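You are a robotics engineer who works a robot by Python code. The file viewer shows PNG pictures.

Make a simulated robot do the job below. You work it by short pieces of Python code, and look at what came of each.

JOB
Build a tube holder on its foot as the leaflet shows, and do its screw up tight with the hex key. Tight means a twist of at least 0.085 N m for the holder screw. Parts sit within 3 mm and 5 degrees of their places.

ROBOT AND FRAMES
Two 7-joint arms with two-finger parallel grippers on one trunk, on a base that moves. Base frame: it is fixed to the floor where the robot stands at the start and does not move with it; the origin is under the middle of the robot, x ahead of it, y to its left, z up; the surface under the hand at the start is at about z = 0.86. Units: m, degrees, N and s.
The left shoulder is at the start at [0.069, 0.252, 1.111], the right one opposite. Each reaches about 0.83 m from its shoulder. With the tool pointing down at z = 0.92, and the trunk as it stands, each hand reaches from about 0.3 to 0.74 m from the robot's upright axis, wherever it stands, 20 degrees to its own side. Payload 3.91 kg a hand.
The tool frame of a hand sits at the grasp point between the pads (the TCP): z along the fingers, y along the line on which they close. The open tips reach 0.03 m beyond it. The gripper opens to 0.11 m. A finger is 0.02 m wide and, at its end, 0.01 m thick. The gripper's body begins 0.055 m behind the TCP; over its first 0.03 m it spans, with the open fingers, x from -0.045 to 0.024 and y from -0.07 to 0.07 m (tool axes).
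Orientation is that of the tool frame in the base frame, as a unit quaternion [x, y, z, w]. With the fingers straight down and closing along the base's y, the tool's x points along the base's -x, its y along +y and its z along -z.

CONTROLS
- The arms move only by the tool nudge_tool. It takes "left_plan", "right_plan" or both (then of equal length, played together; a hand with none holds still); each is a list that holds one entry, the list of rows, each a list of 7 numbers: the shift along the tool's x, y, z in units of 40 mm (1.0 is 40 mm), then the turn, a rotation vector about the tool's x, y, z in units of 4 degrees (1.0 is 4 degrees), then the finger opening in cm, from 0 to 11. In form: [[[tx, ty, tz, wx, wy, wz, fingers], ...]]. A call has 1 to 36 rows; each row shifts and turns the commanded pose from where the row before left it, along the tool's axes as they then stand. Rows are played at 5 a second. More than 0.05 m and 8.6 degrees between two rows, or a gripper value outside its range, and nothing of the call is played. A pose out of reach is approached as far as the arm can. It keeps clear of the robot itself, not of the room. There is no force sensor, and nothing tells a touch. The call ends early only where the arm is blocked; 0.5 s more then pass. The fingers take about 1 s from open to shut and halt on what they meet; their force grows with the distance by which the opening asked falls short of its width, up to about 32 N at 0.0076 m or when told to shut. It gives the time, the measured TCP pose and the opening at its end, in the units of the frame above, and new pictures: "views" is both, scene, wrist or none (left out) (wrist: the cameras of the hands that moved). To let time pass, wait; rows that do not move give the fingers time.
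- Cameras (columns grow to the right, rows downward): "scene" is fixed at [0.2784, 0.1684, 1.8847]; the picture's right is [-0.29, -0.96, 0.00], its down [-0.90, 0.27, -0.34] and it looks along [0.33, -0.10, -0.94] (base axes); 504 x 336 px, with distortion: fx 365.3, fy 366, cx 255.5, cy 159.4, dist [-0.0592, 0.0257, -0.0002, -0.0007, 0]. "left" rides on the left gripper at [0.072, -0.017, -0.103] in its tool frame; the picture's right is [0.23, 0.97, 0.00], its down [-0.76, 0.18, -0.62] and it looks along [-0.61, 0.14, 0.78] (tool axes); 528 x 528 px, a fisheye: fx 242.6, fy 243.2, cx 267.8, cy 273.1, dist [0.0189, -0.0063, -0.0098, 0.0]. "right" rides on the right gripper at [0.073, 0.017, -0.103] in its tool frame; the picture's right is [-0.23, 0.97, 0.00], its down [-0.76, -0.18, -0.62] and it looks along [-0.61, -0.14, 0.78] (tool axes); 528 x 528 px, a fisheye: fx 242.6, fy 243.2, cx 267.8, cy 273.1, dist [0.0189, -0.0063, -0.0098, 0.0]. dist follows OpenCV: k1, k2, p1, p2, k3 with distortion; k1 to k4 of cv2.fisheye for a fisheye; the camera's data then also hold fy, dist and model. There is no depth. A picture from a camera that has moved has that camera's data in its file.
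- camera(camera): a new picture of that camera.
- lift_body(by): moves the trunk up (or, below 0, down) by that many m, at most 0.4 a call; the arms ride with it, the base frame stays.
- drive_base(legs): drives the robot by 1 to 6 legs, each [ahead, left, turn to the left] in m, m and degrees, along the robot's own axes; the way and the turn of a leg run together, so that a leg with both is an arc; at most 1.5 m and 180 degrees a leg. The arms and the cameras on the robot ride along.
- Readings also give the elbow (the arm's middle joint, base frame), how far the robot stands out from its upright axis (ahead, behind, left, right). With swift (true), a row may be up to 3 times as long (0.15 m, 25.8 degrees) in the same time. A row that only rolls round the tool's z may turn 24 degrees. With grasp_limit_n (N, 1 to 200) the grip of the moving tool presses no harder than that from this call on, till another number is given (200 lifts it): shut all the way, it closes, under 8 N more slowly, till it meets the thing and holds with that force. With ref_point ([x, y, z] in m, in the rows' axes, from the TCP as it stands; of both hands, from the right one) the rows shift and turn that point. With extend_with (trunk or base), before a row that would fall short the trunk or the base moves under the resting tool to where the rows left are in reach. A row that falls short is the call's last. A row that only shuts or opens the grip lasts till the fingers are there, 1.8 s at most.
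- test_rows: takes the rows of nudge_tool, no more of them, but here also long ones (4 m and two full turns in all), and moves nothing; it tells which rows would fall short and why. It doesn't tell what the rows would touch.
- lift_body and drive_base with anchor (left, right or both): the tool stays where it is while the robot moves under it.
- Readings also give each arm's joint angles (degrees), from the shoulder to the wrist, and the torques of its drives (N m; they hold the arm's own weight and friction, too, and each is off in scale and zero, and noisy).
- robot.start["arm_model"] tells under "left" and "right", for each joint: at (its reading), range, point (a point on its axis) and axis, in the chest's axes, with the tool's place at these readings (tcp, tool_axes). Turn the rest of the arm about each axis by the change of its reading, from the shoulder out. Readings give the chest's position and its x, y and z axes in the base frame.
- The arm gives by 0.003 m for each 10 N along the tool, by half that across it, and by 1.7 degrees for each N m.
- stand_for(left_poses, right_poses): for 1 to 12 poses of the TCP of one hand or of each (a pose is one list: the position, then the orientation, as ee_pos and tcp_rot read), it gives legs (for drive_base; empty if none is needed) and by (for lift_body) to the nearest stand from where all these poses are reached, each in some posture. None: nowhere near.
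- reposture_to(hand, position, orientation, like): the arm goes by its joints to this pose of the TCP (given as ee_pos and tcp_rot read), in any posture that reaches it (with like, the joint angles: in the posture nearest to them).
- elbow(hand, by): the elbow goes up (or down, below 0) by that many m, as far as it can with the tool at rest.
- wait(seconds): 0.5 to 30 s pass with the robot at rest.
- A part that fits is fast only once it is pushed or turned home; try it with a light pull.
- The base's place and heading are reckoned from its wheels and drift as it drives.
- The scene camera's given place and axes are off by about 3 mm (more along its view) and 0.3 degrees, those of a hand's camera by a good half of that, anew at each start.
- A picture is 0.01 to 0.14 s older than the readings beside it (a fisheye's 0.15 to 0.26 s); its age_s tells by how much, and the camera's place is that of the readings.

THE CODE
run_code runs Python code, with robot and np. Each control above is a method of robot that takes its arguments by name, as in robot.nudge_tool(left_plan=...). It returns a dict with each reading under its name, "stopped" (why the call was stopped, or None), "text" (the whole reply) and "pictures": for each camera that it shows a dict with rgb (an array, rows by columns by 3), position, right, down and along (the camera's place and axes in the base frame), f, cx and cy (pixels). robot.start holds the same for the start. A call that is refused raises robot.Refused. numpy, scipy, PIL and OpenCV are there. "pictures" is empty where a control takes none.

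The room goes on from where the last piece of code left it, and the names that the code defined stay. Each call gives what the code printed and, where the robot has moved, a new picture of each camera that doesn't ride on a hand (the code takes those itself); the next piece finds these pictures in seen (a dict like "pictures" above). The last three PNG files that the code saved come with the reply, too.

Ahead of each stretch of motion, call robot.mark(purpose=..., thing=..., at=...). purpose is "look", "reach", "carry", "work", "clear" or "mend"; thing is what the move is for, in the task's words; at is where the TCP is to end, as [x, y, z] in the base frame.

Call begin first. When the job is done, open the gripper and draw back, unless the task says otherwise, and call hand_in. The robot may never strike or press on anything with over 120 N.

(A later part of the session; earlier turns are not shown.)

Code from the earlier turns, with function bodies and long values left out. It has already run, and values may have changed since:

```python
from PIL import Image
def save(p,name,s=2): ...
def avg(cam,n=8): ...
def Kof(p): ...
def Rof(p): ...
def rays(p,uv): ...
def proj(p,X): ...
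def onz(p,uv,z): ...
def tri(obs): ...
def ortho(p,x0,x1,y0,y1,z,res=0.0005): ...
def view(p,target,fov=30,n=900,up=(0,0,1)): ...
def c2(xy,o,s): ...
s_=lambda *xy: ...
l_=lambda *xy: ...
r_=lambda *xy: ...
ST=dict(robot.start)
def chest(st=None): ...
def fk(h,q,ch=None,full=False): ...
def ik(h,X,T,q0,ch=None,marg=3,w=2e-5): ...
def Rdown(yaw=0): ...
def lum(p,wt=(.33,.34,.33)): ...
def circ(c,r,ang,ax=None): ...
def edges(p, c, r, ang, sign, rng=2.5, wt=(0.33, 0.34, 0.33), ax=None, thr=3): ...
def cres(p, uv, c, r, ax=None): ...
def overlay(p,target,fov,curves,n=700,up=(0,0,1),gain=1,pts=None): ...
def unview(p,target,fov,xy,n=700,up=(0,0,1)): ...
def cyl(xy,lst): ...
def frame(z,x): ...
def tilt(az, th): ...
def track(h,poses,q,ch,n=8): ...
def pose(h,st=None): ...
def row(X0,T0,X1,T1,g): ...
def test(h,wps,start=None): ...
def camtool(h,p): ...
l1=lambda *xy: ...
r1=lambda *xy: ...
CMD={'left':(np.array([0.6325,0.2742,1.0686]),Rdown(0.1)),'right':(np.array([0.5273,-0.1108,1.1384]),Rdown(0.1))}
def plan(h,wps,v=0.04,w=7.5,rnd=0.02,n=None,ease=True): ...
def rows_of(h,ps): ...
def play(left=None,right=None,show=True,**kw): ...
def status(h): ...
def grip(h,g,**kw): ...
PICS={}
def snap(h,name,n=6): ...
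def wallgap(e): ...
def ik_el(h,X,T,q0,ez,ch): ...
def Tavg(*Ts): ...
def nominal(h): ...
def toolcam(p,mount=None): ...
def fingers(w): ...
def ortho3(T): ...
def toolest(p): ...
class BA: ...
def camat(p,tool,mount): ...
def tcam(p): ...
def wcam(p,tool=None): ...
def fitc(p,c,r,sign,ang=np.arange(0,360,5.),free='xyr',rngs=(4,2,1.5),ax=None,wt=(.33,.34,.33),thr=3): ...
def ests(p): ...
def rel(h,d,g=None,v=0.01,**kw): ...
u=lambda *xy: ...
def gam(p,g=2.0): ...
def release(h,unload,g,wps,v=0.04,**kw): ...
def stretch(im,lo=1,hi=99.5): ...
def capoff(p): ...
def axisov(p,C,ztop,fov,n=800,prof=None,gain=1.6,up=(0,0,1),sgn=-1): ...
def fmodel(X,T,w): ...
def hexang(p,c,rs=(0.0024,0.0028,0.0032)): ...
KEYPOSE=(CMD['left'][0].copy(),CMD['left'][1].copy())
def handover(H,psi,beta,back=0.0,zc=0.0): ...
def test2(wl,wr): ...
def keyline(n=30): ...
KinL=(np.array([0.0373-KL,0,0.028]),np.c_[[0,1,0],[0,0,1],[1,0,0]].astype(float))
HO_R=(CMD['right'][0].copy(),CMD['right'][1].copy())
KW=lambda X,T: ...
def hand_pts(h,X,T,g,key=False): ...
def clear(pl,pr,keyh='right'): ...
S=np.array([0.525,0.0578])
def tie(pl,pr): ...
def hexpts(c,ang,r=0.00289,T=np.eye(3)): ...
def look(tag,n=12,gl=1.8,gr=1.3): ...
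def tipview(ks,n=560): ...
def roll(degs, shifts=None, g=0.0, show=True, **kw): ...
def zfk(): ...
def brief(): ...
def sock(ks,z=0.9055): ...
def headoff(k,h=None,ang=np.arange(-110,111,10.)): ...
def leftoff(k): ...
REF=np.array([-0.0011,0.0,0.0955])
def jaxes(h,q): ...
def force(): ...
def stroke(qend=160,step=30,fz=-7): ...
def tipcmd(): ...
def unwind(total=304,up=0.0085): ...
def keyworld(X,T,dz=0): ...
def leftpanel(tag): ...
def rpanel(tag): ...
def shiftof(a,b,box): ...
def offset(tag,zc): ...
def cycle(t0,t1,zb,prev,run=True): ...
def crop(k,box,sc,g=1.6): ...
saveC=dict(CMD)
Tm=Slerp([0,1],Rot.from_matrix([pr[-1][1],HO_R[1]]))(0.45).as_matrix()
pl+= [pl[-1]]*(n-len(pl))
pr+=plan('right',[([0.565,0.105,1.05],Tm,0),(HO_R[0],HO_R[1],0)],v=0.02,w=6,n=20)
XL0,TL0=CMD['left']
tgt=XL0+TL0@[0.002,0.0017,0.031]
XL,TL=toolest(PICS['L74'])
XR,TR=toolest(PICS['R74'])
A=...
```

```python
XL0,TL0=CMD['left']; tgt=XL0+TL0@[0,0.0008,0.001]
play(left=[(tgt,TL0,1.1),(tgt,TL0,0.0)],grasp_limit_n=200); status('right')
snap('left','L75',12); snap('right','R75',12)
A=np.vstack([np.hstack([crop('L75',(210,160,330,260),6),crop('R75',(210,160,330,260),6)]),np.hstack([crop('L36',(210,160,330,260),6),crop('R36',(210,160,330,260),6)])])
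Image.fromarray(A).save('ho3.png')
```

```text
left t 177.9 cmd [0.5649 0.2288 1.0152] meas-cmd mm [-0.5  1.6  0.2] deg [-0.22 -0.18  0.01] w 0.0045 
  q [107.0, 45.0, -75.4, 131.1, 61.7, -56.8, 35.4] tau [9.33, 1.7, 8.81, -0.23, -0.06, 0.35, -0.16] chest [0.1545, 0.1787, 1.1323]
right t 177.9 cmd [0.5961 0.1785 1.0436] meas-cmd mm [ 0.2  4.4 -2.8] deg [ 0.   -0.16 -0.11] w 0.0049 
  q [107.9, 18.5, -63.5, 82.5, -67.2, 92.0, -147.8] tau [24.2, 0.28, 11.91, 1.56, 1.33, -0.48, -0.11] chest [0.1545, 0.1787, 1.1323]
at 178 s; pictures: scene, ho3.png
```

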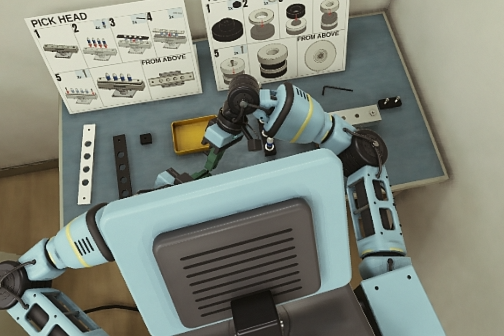

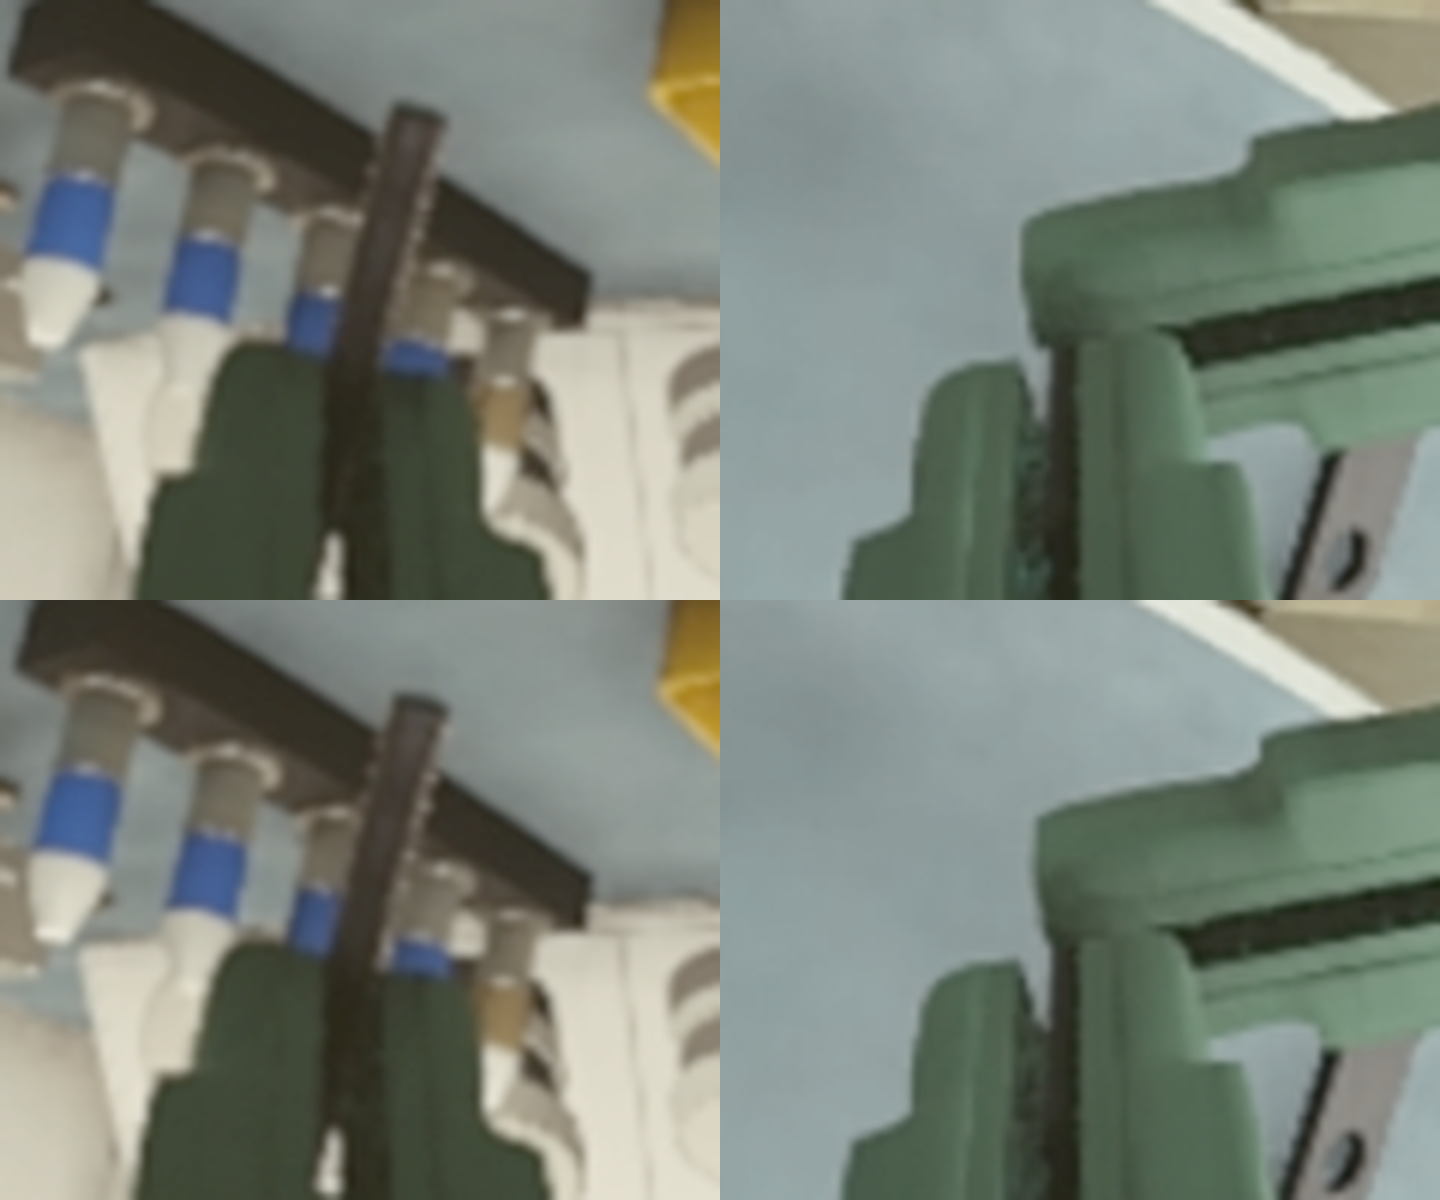

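```python
XR0,TR0=CMD['right']; XL0,TL0=CMD['left']
PARK=np.array([0.56,-0.04,1.09])
pr=release('right',0,2.8,[(XR0-0.06*TR0[:,2],TR0,2.8),(PARK,Rdown(5),5.0)],v=0.022,w=5)
above=KEYPOSE[0]+[0,0,0.045]; low=KEYPOSE[0]+[0,0,0.008]
pl=[(XL0,TL0,0.0)]*4+plan('left',[(above,KEYPOSE[1],0),(low,KEYPOSE[1],0)],v=0.018,w=7,rnd=0.015)
print(len(pl),len(pr)); clear(pl,pr,keyh='left'); print()
n=max(len(pl),len(pr)); pl+= [pl[-1]]*(n-len(pl)); pr+=[pr[-1]]*(n-len(pr))
kl=KinL[0]+keyline()@KinL[1].T
for i,(a,b) in enumerate(zip(pl,pr)):
    K_=a[0]+kl@a[1].T; B_,rb=hand_pts('right',b[0],b[1],b[2]); d=(np.linalg.norm(K_[:,None]-B_[None],axis=2)-rb[None]).min()
    print(i,a[0],'key minz %.3f'%K_[:,2].min(),'y %.3f..%.3f'%(K_[:,1].min(),K_[:,1].max()),'to right %.0f'%(d*1000), 'R',b[0])
print(robot.test_rows(left_plan=[rows_of('left',pl)],right_plan=[rows_of('right',pr)])['text'])
Image.fromarray(np.hstack([crop('L30',(60,60,460,400),2),crop('L33',(60,60,460,400),2)])).save('k0.png')
```

```text
17 16
0 hands 15 table 128 stackL 135 stackR 125 | 1 hands 26 table 128 stackL 135 stackR 129 | 2 hands 44 table 128 stackL 135 stackR 137 | 3 hands 64 table 128 stackL 135 stackR 146 | 4 hands 82 table 123 stackL 137 stackR 147 | 5 hands 87 table 113 stackL 141 stackR 140 | 6 hands 91 table 104 stackL 147 stackR 135 | 7 hands 99 table 94 stackL 154 stackR 132 | 8 hands 112 table 85 stackL 162 stackR 131 | 9 hands 129 table 76 stackL 171 stackR 131 | 10 hands 150 table 67 stackL 171 stackR 133 | 11 hands 172 table 58 stackL 171 stackR 138 | 12 hands 189 table 50 stackL 173 stackR 139 | 13 hands 202 table 39 stackL 171 stackR 139 | 14 hands 215 table 24 stackL 167 stackR 139 | 15 hands 223 table 11 stackL 163 stackR 139 | 16 hands 224 table 6 stackL 161 stackR 139 | 
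0 [0.5649 0.2288 1.0152] key minz 0.969 y 0.185..0.231 to right 10 R [0.5961 0.1785 1.0436]
1 [0.5649 0.2288 1.0152] key minz 0.969 y 0.185..0.231 to right 10 R [0.6003 0.1726 1.0523]
2 [0.5649 0.2288 1.0152] key minz 0.969 y 0.185..0.231 to right 14 R [0.6072 0.1628 1.0664]
3 [0.5649 0.2288 1.0152] key minz 0.969 y 0.185..0.231 to right 29 R [0.6138 0.1514 1.0808]
4 [0.5676 0.2334 1.0104] key minz 0.964 y 0.190..0.237 to right 49 R [0.6146 0.1371 1.0884]
5 [0.572  0.241  1.0025] key minz 0.957 y 0.199..0.246 to right 74 R [0.6101 0.12   1.0896]
6 [0.5768 0.2493 0.9938] key minz 0.949 y 0.210..0.257 to right 104 R [0.6046 0.1024 1.0896]
7 [0.5817 0.2577 0.9851] key minz 0.942 y 0.220..0.267 to right 135 R [0.5991 0.0848 1.0897]
8 [0.5866 0.2661 0.9763] key minz 0.935 y 0.232..0.277 to right 167 R [0.5936 0.0673 1.0897]
9 [0.5915 0.2745 0.9676] key minz 0.928 y 0.243..0.286 to right 199 R [0.5881 0.0497 1.0898]
10 [0.5964 0.2829 0.9589] key minz 0.922 y 0.256..0.295 to right 232 R [0.5826 0.0321 1.0898]
11 [0.6012 0.2913 0.9501] key minz 0.916 y 0.268..0.304 to right 265 R [0.5771 0.0145 1.0898]
12 [0.6061 0.2997 0.9414] key minz 0.910 y 0.281..0.312 to right 298 R [ 0.5716 -0.0031  1.0899]
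13 [0.6095 0.3055 0.9303] key minz 0.902 y 0.290..0.318 to right 328 R [ 0.5661 -0.0207  1.0899]
14 [0.6105 0.3073 0.9151] key minz 0.887 y 0.292..0.321 to right 350 R [ 0.5619 -0.0338  1.09  ]
15 [0.6105 0.3073 0.9024] key minz 0.874 y 0.292..0.321 to right 361 R [ 0.56 -0.04  1.09]
16 [0.6105 0.3073 0.8965] key minz 0.869 y 0.292..0.321 to right 365 R [ 0.56 -0.04  1.09]
every row is in reach
at 178 s; pictures: scene, k0.png
```

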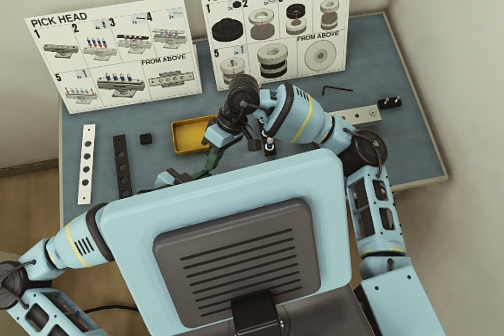

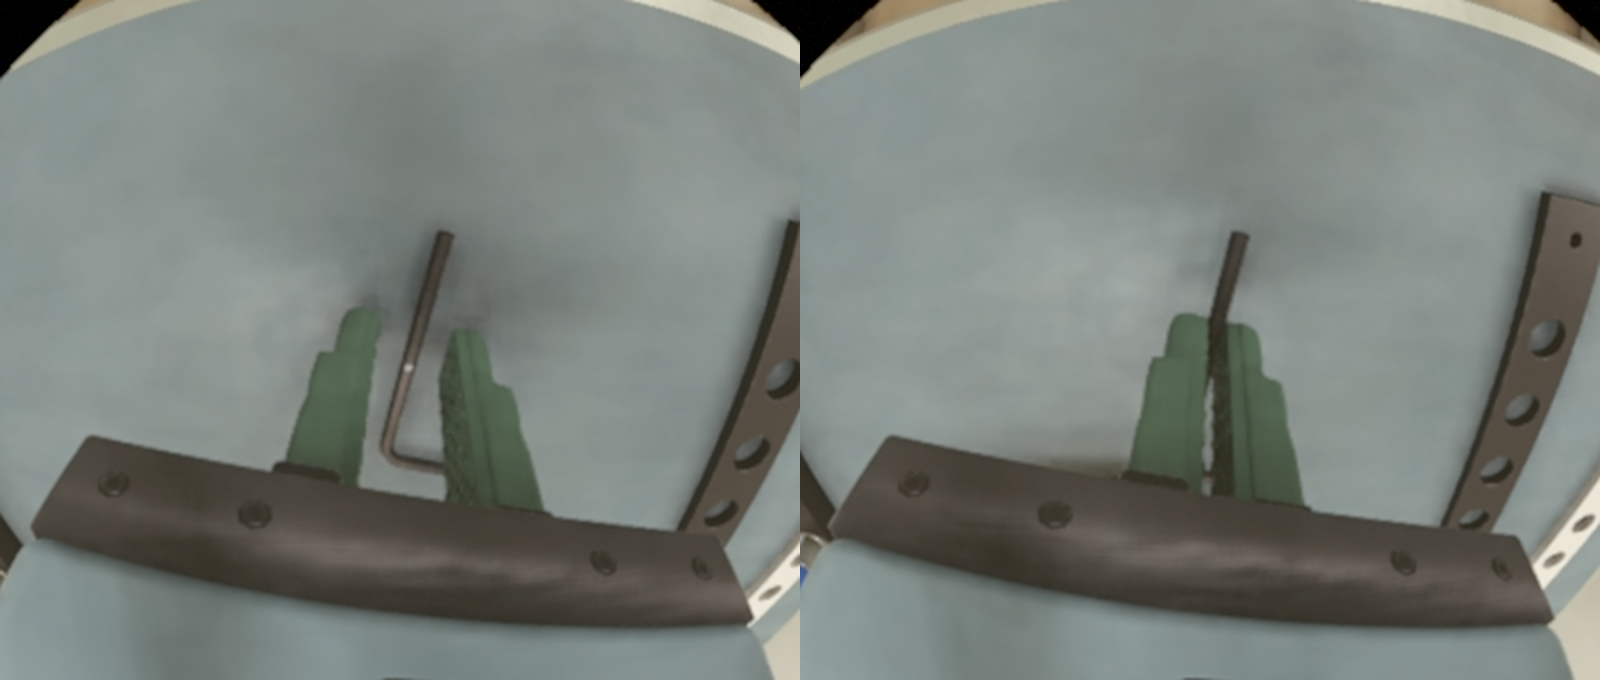

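```python
robot.mark(purpose='clear',thing='hex key (right hand lets go of it)',at=[float(x) for x in XR0])
play(right=pr[:1],show=False); print(ST['left_gripper_width'],ST['right_gripper_width'])
snap('right','R76',6)
if ST['left_gripper_width']>0.003 and ST['right_gripper_width']>0.015:
    robot.mark(purpose='carry',thing='hex key (back to its place on the bench)',at=[float(x) for x in low])
    play(left=pl[1:],right=pr[1:])
print('wall gap',wallgap(ST['right_elbow']))
snap('left','L77',12); snap('right','R77',12)
print(toolest(PICS['L77'])[0],[toolest(PICS[k])[0] for k in ('L30','L31','L32')],[PICS[k]['st']['left_joint torques'] for k in ('L30','L31','L32','L33')])
Image.fromarray(np.hstack([crop('L77',(60,60,460,400),2),crop('R77',(60,60,460,400),2)])).save('k1.png')
```

```text
0.0045 0.0284
left t 182.3 cmd [0.6105 0.3073 0.8965] meas-cmd mm [-3.1  0.2 -0.7] deg [-0.11  0.02  0.12] w 0.0045 
  q [111.0, 31.8, -86.7, 100.7, 84.0, -90.6, 50.3] tau [13.39, -0.89, 11.83, -0.54, 0.1, 0.07, -0.12] chest [0.1556, 0.1784, 1.1301]
right t 182.3 cmd [ 0.56 -0.04  1.09] meas-cmd mm [1.1 2.3 0.1] deg [ 0.   -0.    0.04] w 0.0505 
  q [133.5, 47.1, -81.2, 109.5, -72.9, 105.0, -119.2] tau [17.36, -0.78, 11.19, -1.85, 0.15, 0.07, -0.15] chest [0.1556, 0.1784, 1.1301]
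wall gap 0.1355263
[0.6082 0.3076 0.8955] [array([0.6086, 0.3046, 0.9   ]), array([0.6108, 0.3061, 0.8892]), array([0.612 , 0.3067, 0.8897])] [[13.72, 0.05, 11.05, 0.09, 0.2, 0.0, -0.16], [12.02, -0.02, 10.15, -0.18, 0.12, 0.11, -0.18], [12.41, 1.11, 11.78, -0.25, 0.16, 0.15, -0.18], [13.19, -0.32, 11.68, 0.29, 0.08, 0.05, -0.2]]
at 182 s; pictures: scene, k1.png
```

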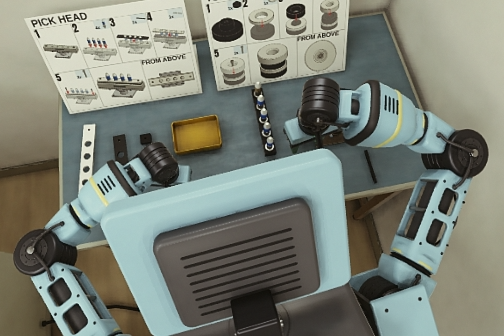

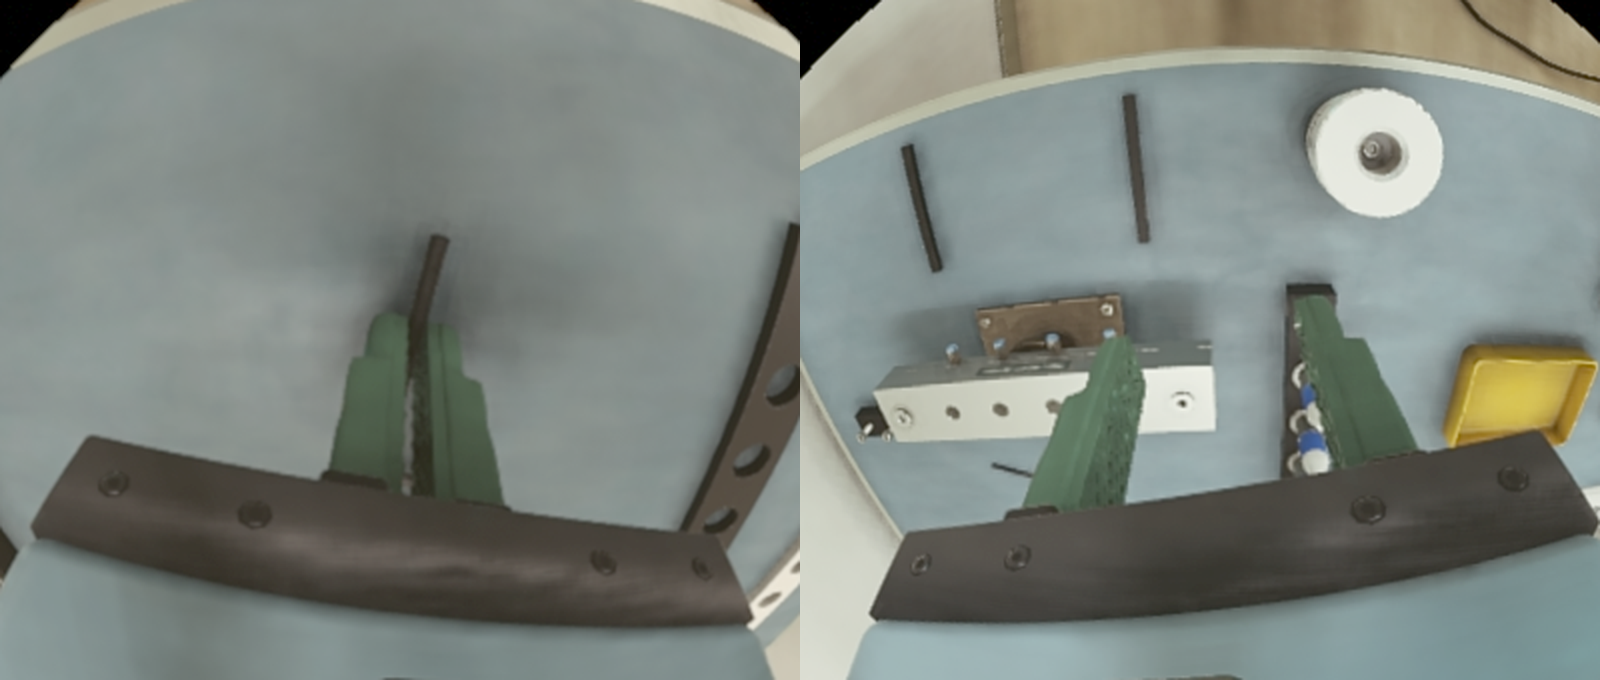

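```python
XL0,TL0=CMD['left']; dn=XL0+[0.001,0,-0.0062]
robot.mark(purpose='carry',thing='hex key (lay it on the bench)',at=[float(x) for x in dn])
play(left=[(XL0+(dn-XL0)*0.65,TL0,0.0),(dn,TL0,0.0)])
snap('left','L78',6); print(toolest(PICS['L78'])[0])
if toolest(PICS['L78'])[0][2]<0.8915:
    up=np.array([0.585,0.30,1.03])
    robot.mark(purpose='clear',thing='hex key (let go and draw back)',at=[float(x) for x in up])
    play(left=release('left',0,2.2,[(dn+[0,0,0.04],TL0,3.0),(up,Rdown(-12),5.0)],v=0.025))
snap('left','L79',12); snap('right','R79',12)
Image.fromarray(np.hstack([crop('L79',(0,0,528,440),2),crop('R79',(0,0,528,440),2)])).resize((1800,750),Image.LANCZOS).save('k2.png')
```

```text
left t 183.0 cmd [0.6115 0.3073 0.8903] meas-cmd mm [ 0.5 -0.2 -1.4] deg [-0.11  0.02  0.12] w 0.0045 
  q [110.5, 31.5, -86.9, 99.8, 83.4, -90.1, 49.7] tau [12.49, 0.53, 10.52, 0.43, 0.06, 0.18, -0.09] chest [0.1557, 0.1784, 1.1301]
[0.6117 0.3072 0.8896]
left t 185.8 cmd [0.585 0.3   1.03 ] meas-cmd mm [1.6 0.7 2.1] deg [ 0.09 -0.24 -0.29] w 0.0496 
  q [122.5, 30.7, -78.2, 103.0, 96.8, -102.6, 60.8] tau [12.9, -0.54, 10.92, -0.77, 0.11, 0.05, -0.13] chest [0.1556, 0.1785, 1.1303]
at 186 s; pictures: scene, k2.png
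```

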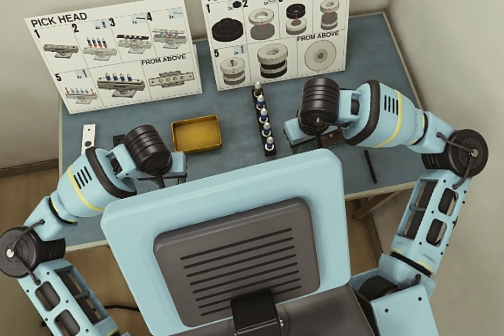

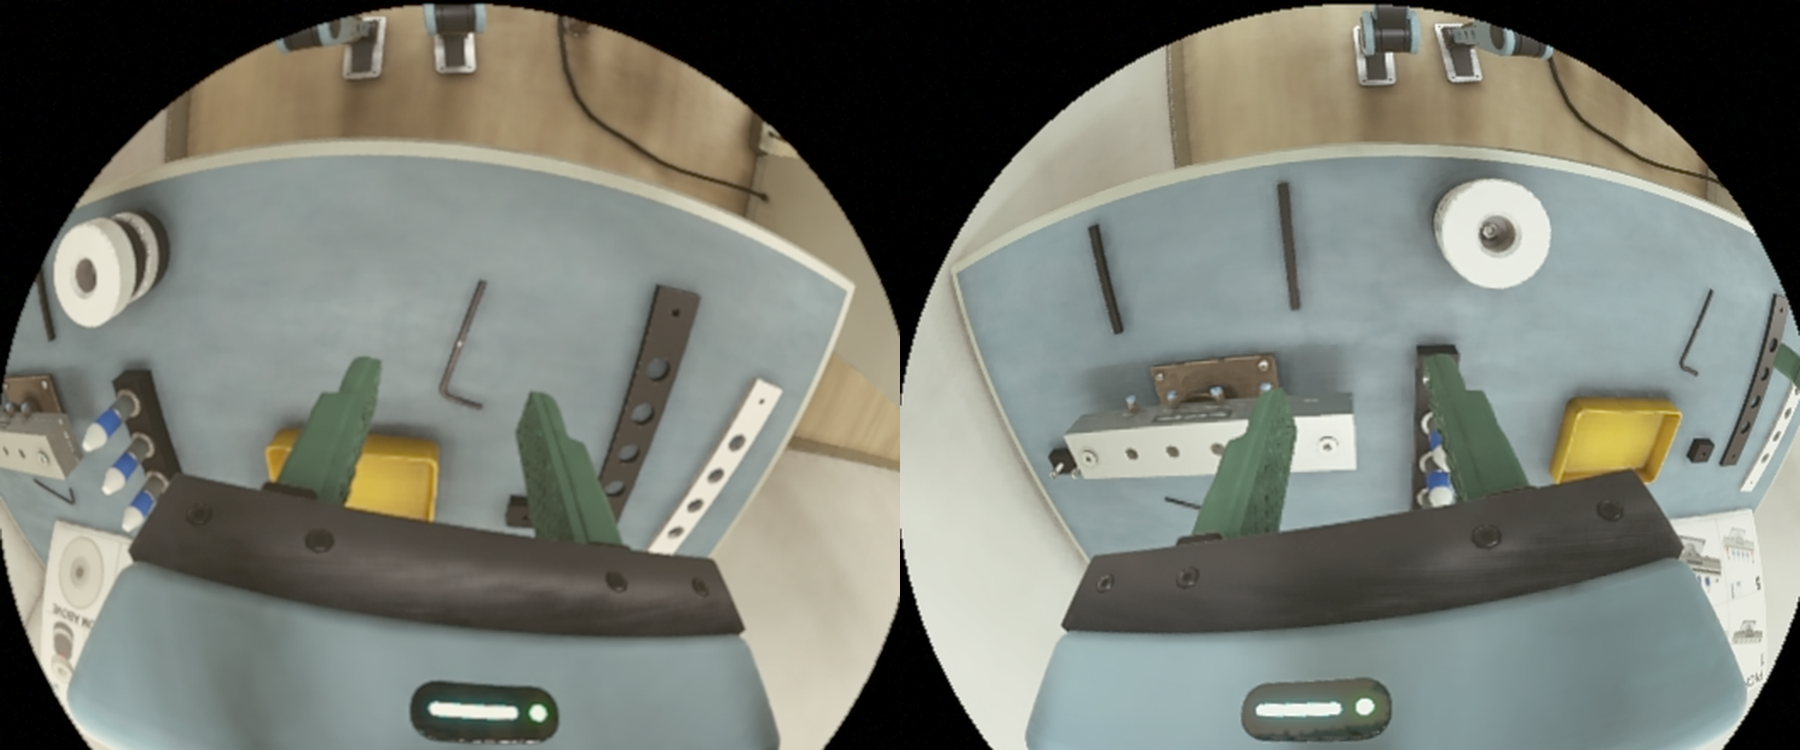

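```python
wl=wcam(PICS['L79']); wr=wcam(PICS['R79'])
old=np.array([[0.5765,0.3158,0.8615],[0.6633,0.2873,0.8615]])
line=[old[0]+(old[1]-old[0])*t for t in np.linspace(0,1,20)]
a=overlay(wl,old.mean(0),36,[np.array(line)],600,gain=1.4)
b=overlay(wl,[S[0],S[1],0.892],20,[],600,gain=1.6)
c=overlay(wr,[S[0],S[1],0.912],22,[],600,gain=1.0)
d=overlay(wcam(PICS['L73']),[S[0],S[1],0.892],22,[],600,gain=1.6)
sc=avg('scene',10); im=np.clip(sc['rgb'][0:95,195:355],0,255).astype(np.uint8)
e=np.asarray(Image.fromarray(im).resize((1200,712),Image.LANCZOS))[56:656]
Image.fromarray(np.vstack([np.hstack([a,b,c]),np.hstack([d,e])])).save('final.png')
print(ST['left_gripper_width'],ST['right_gripper_width'],ST['left_ee_pos'],ST['right_ee_pos'])
```

```text
0.0496 0.0505 [0.5866, 0.3007, 1.0321] [0.5611, -0.0375, 1.09]
at 186 s; pictures: final.png
```

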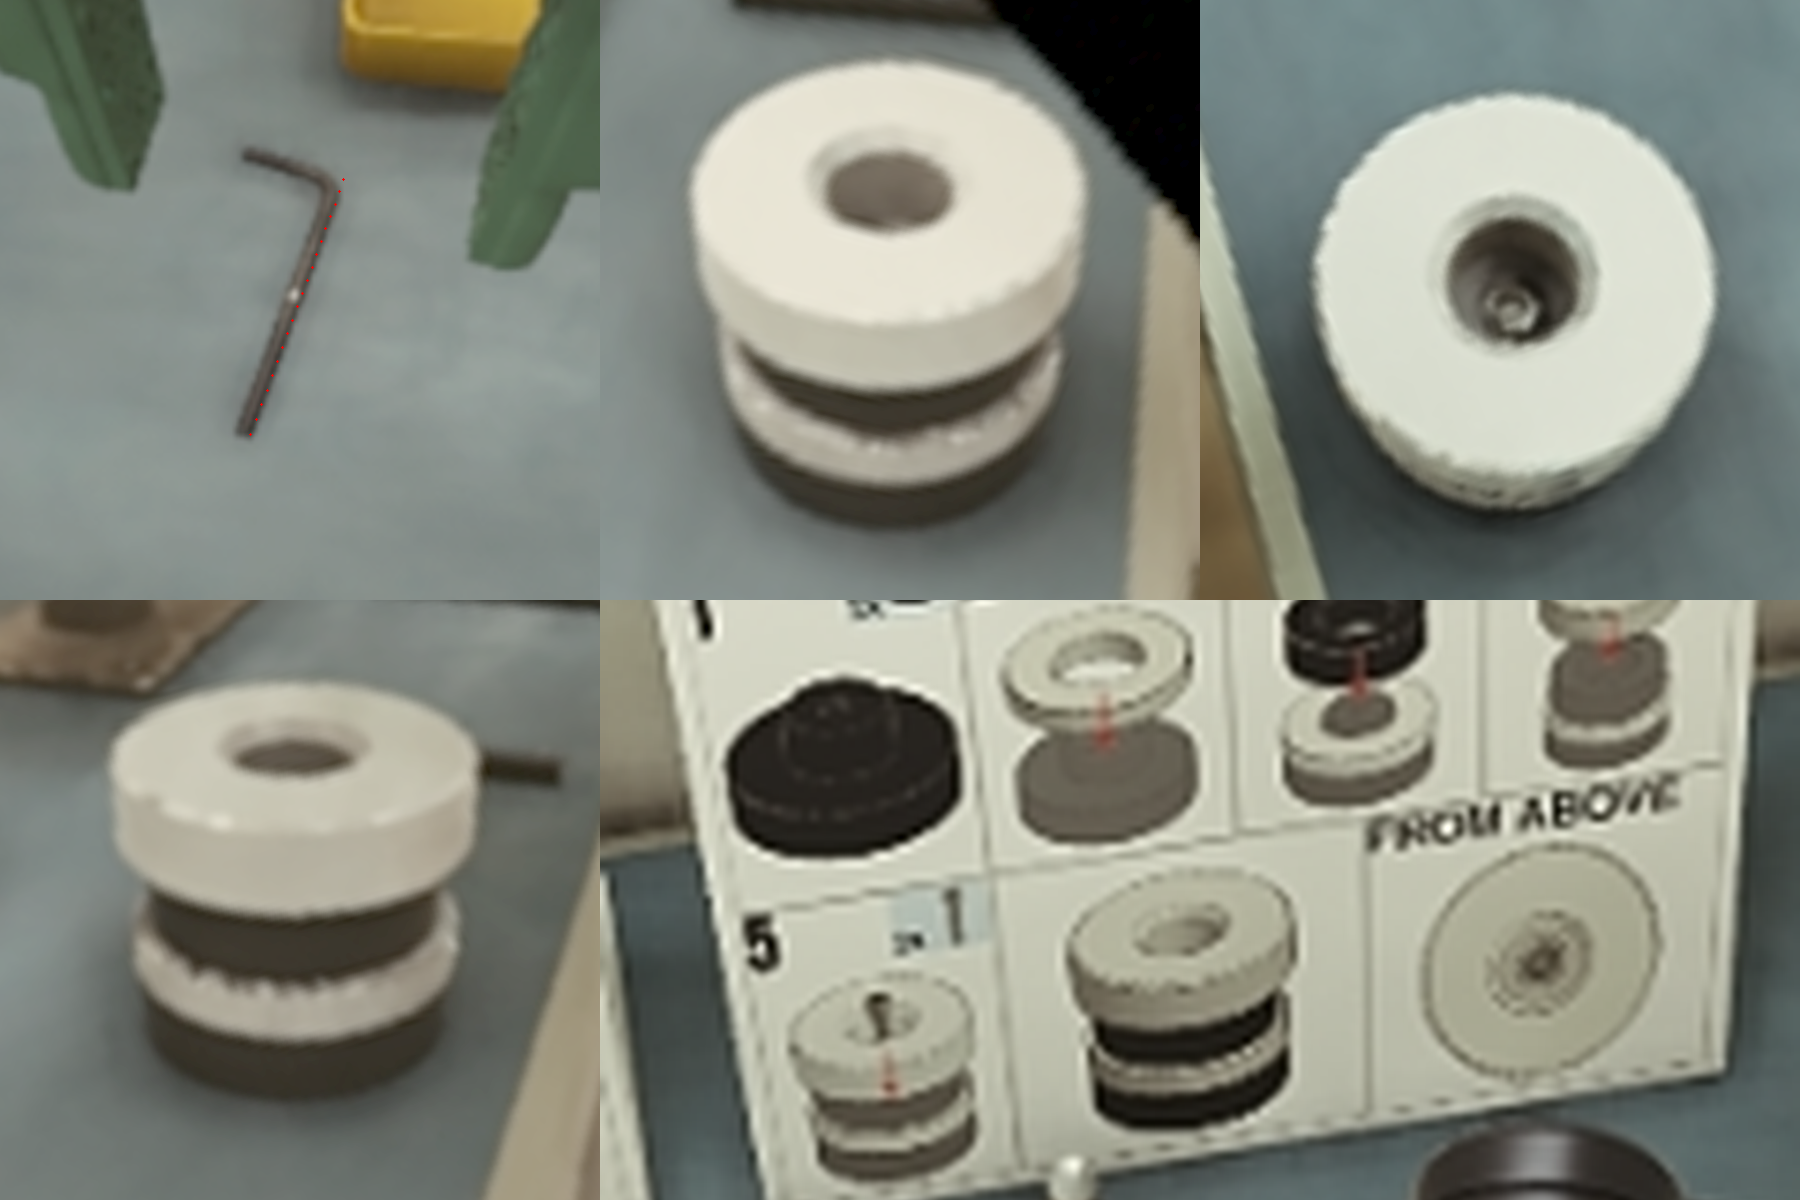

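Request:
hand_in()

```text
Handed in.
```

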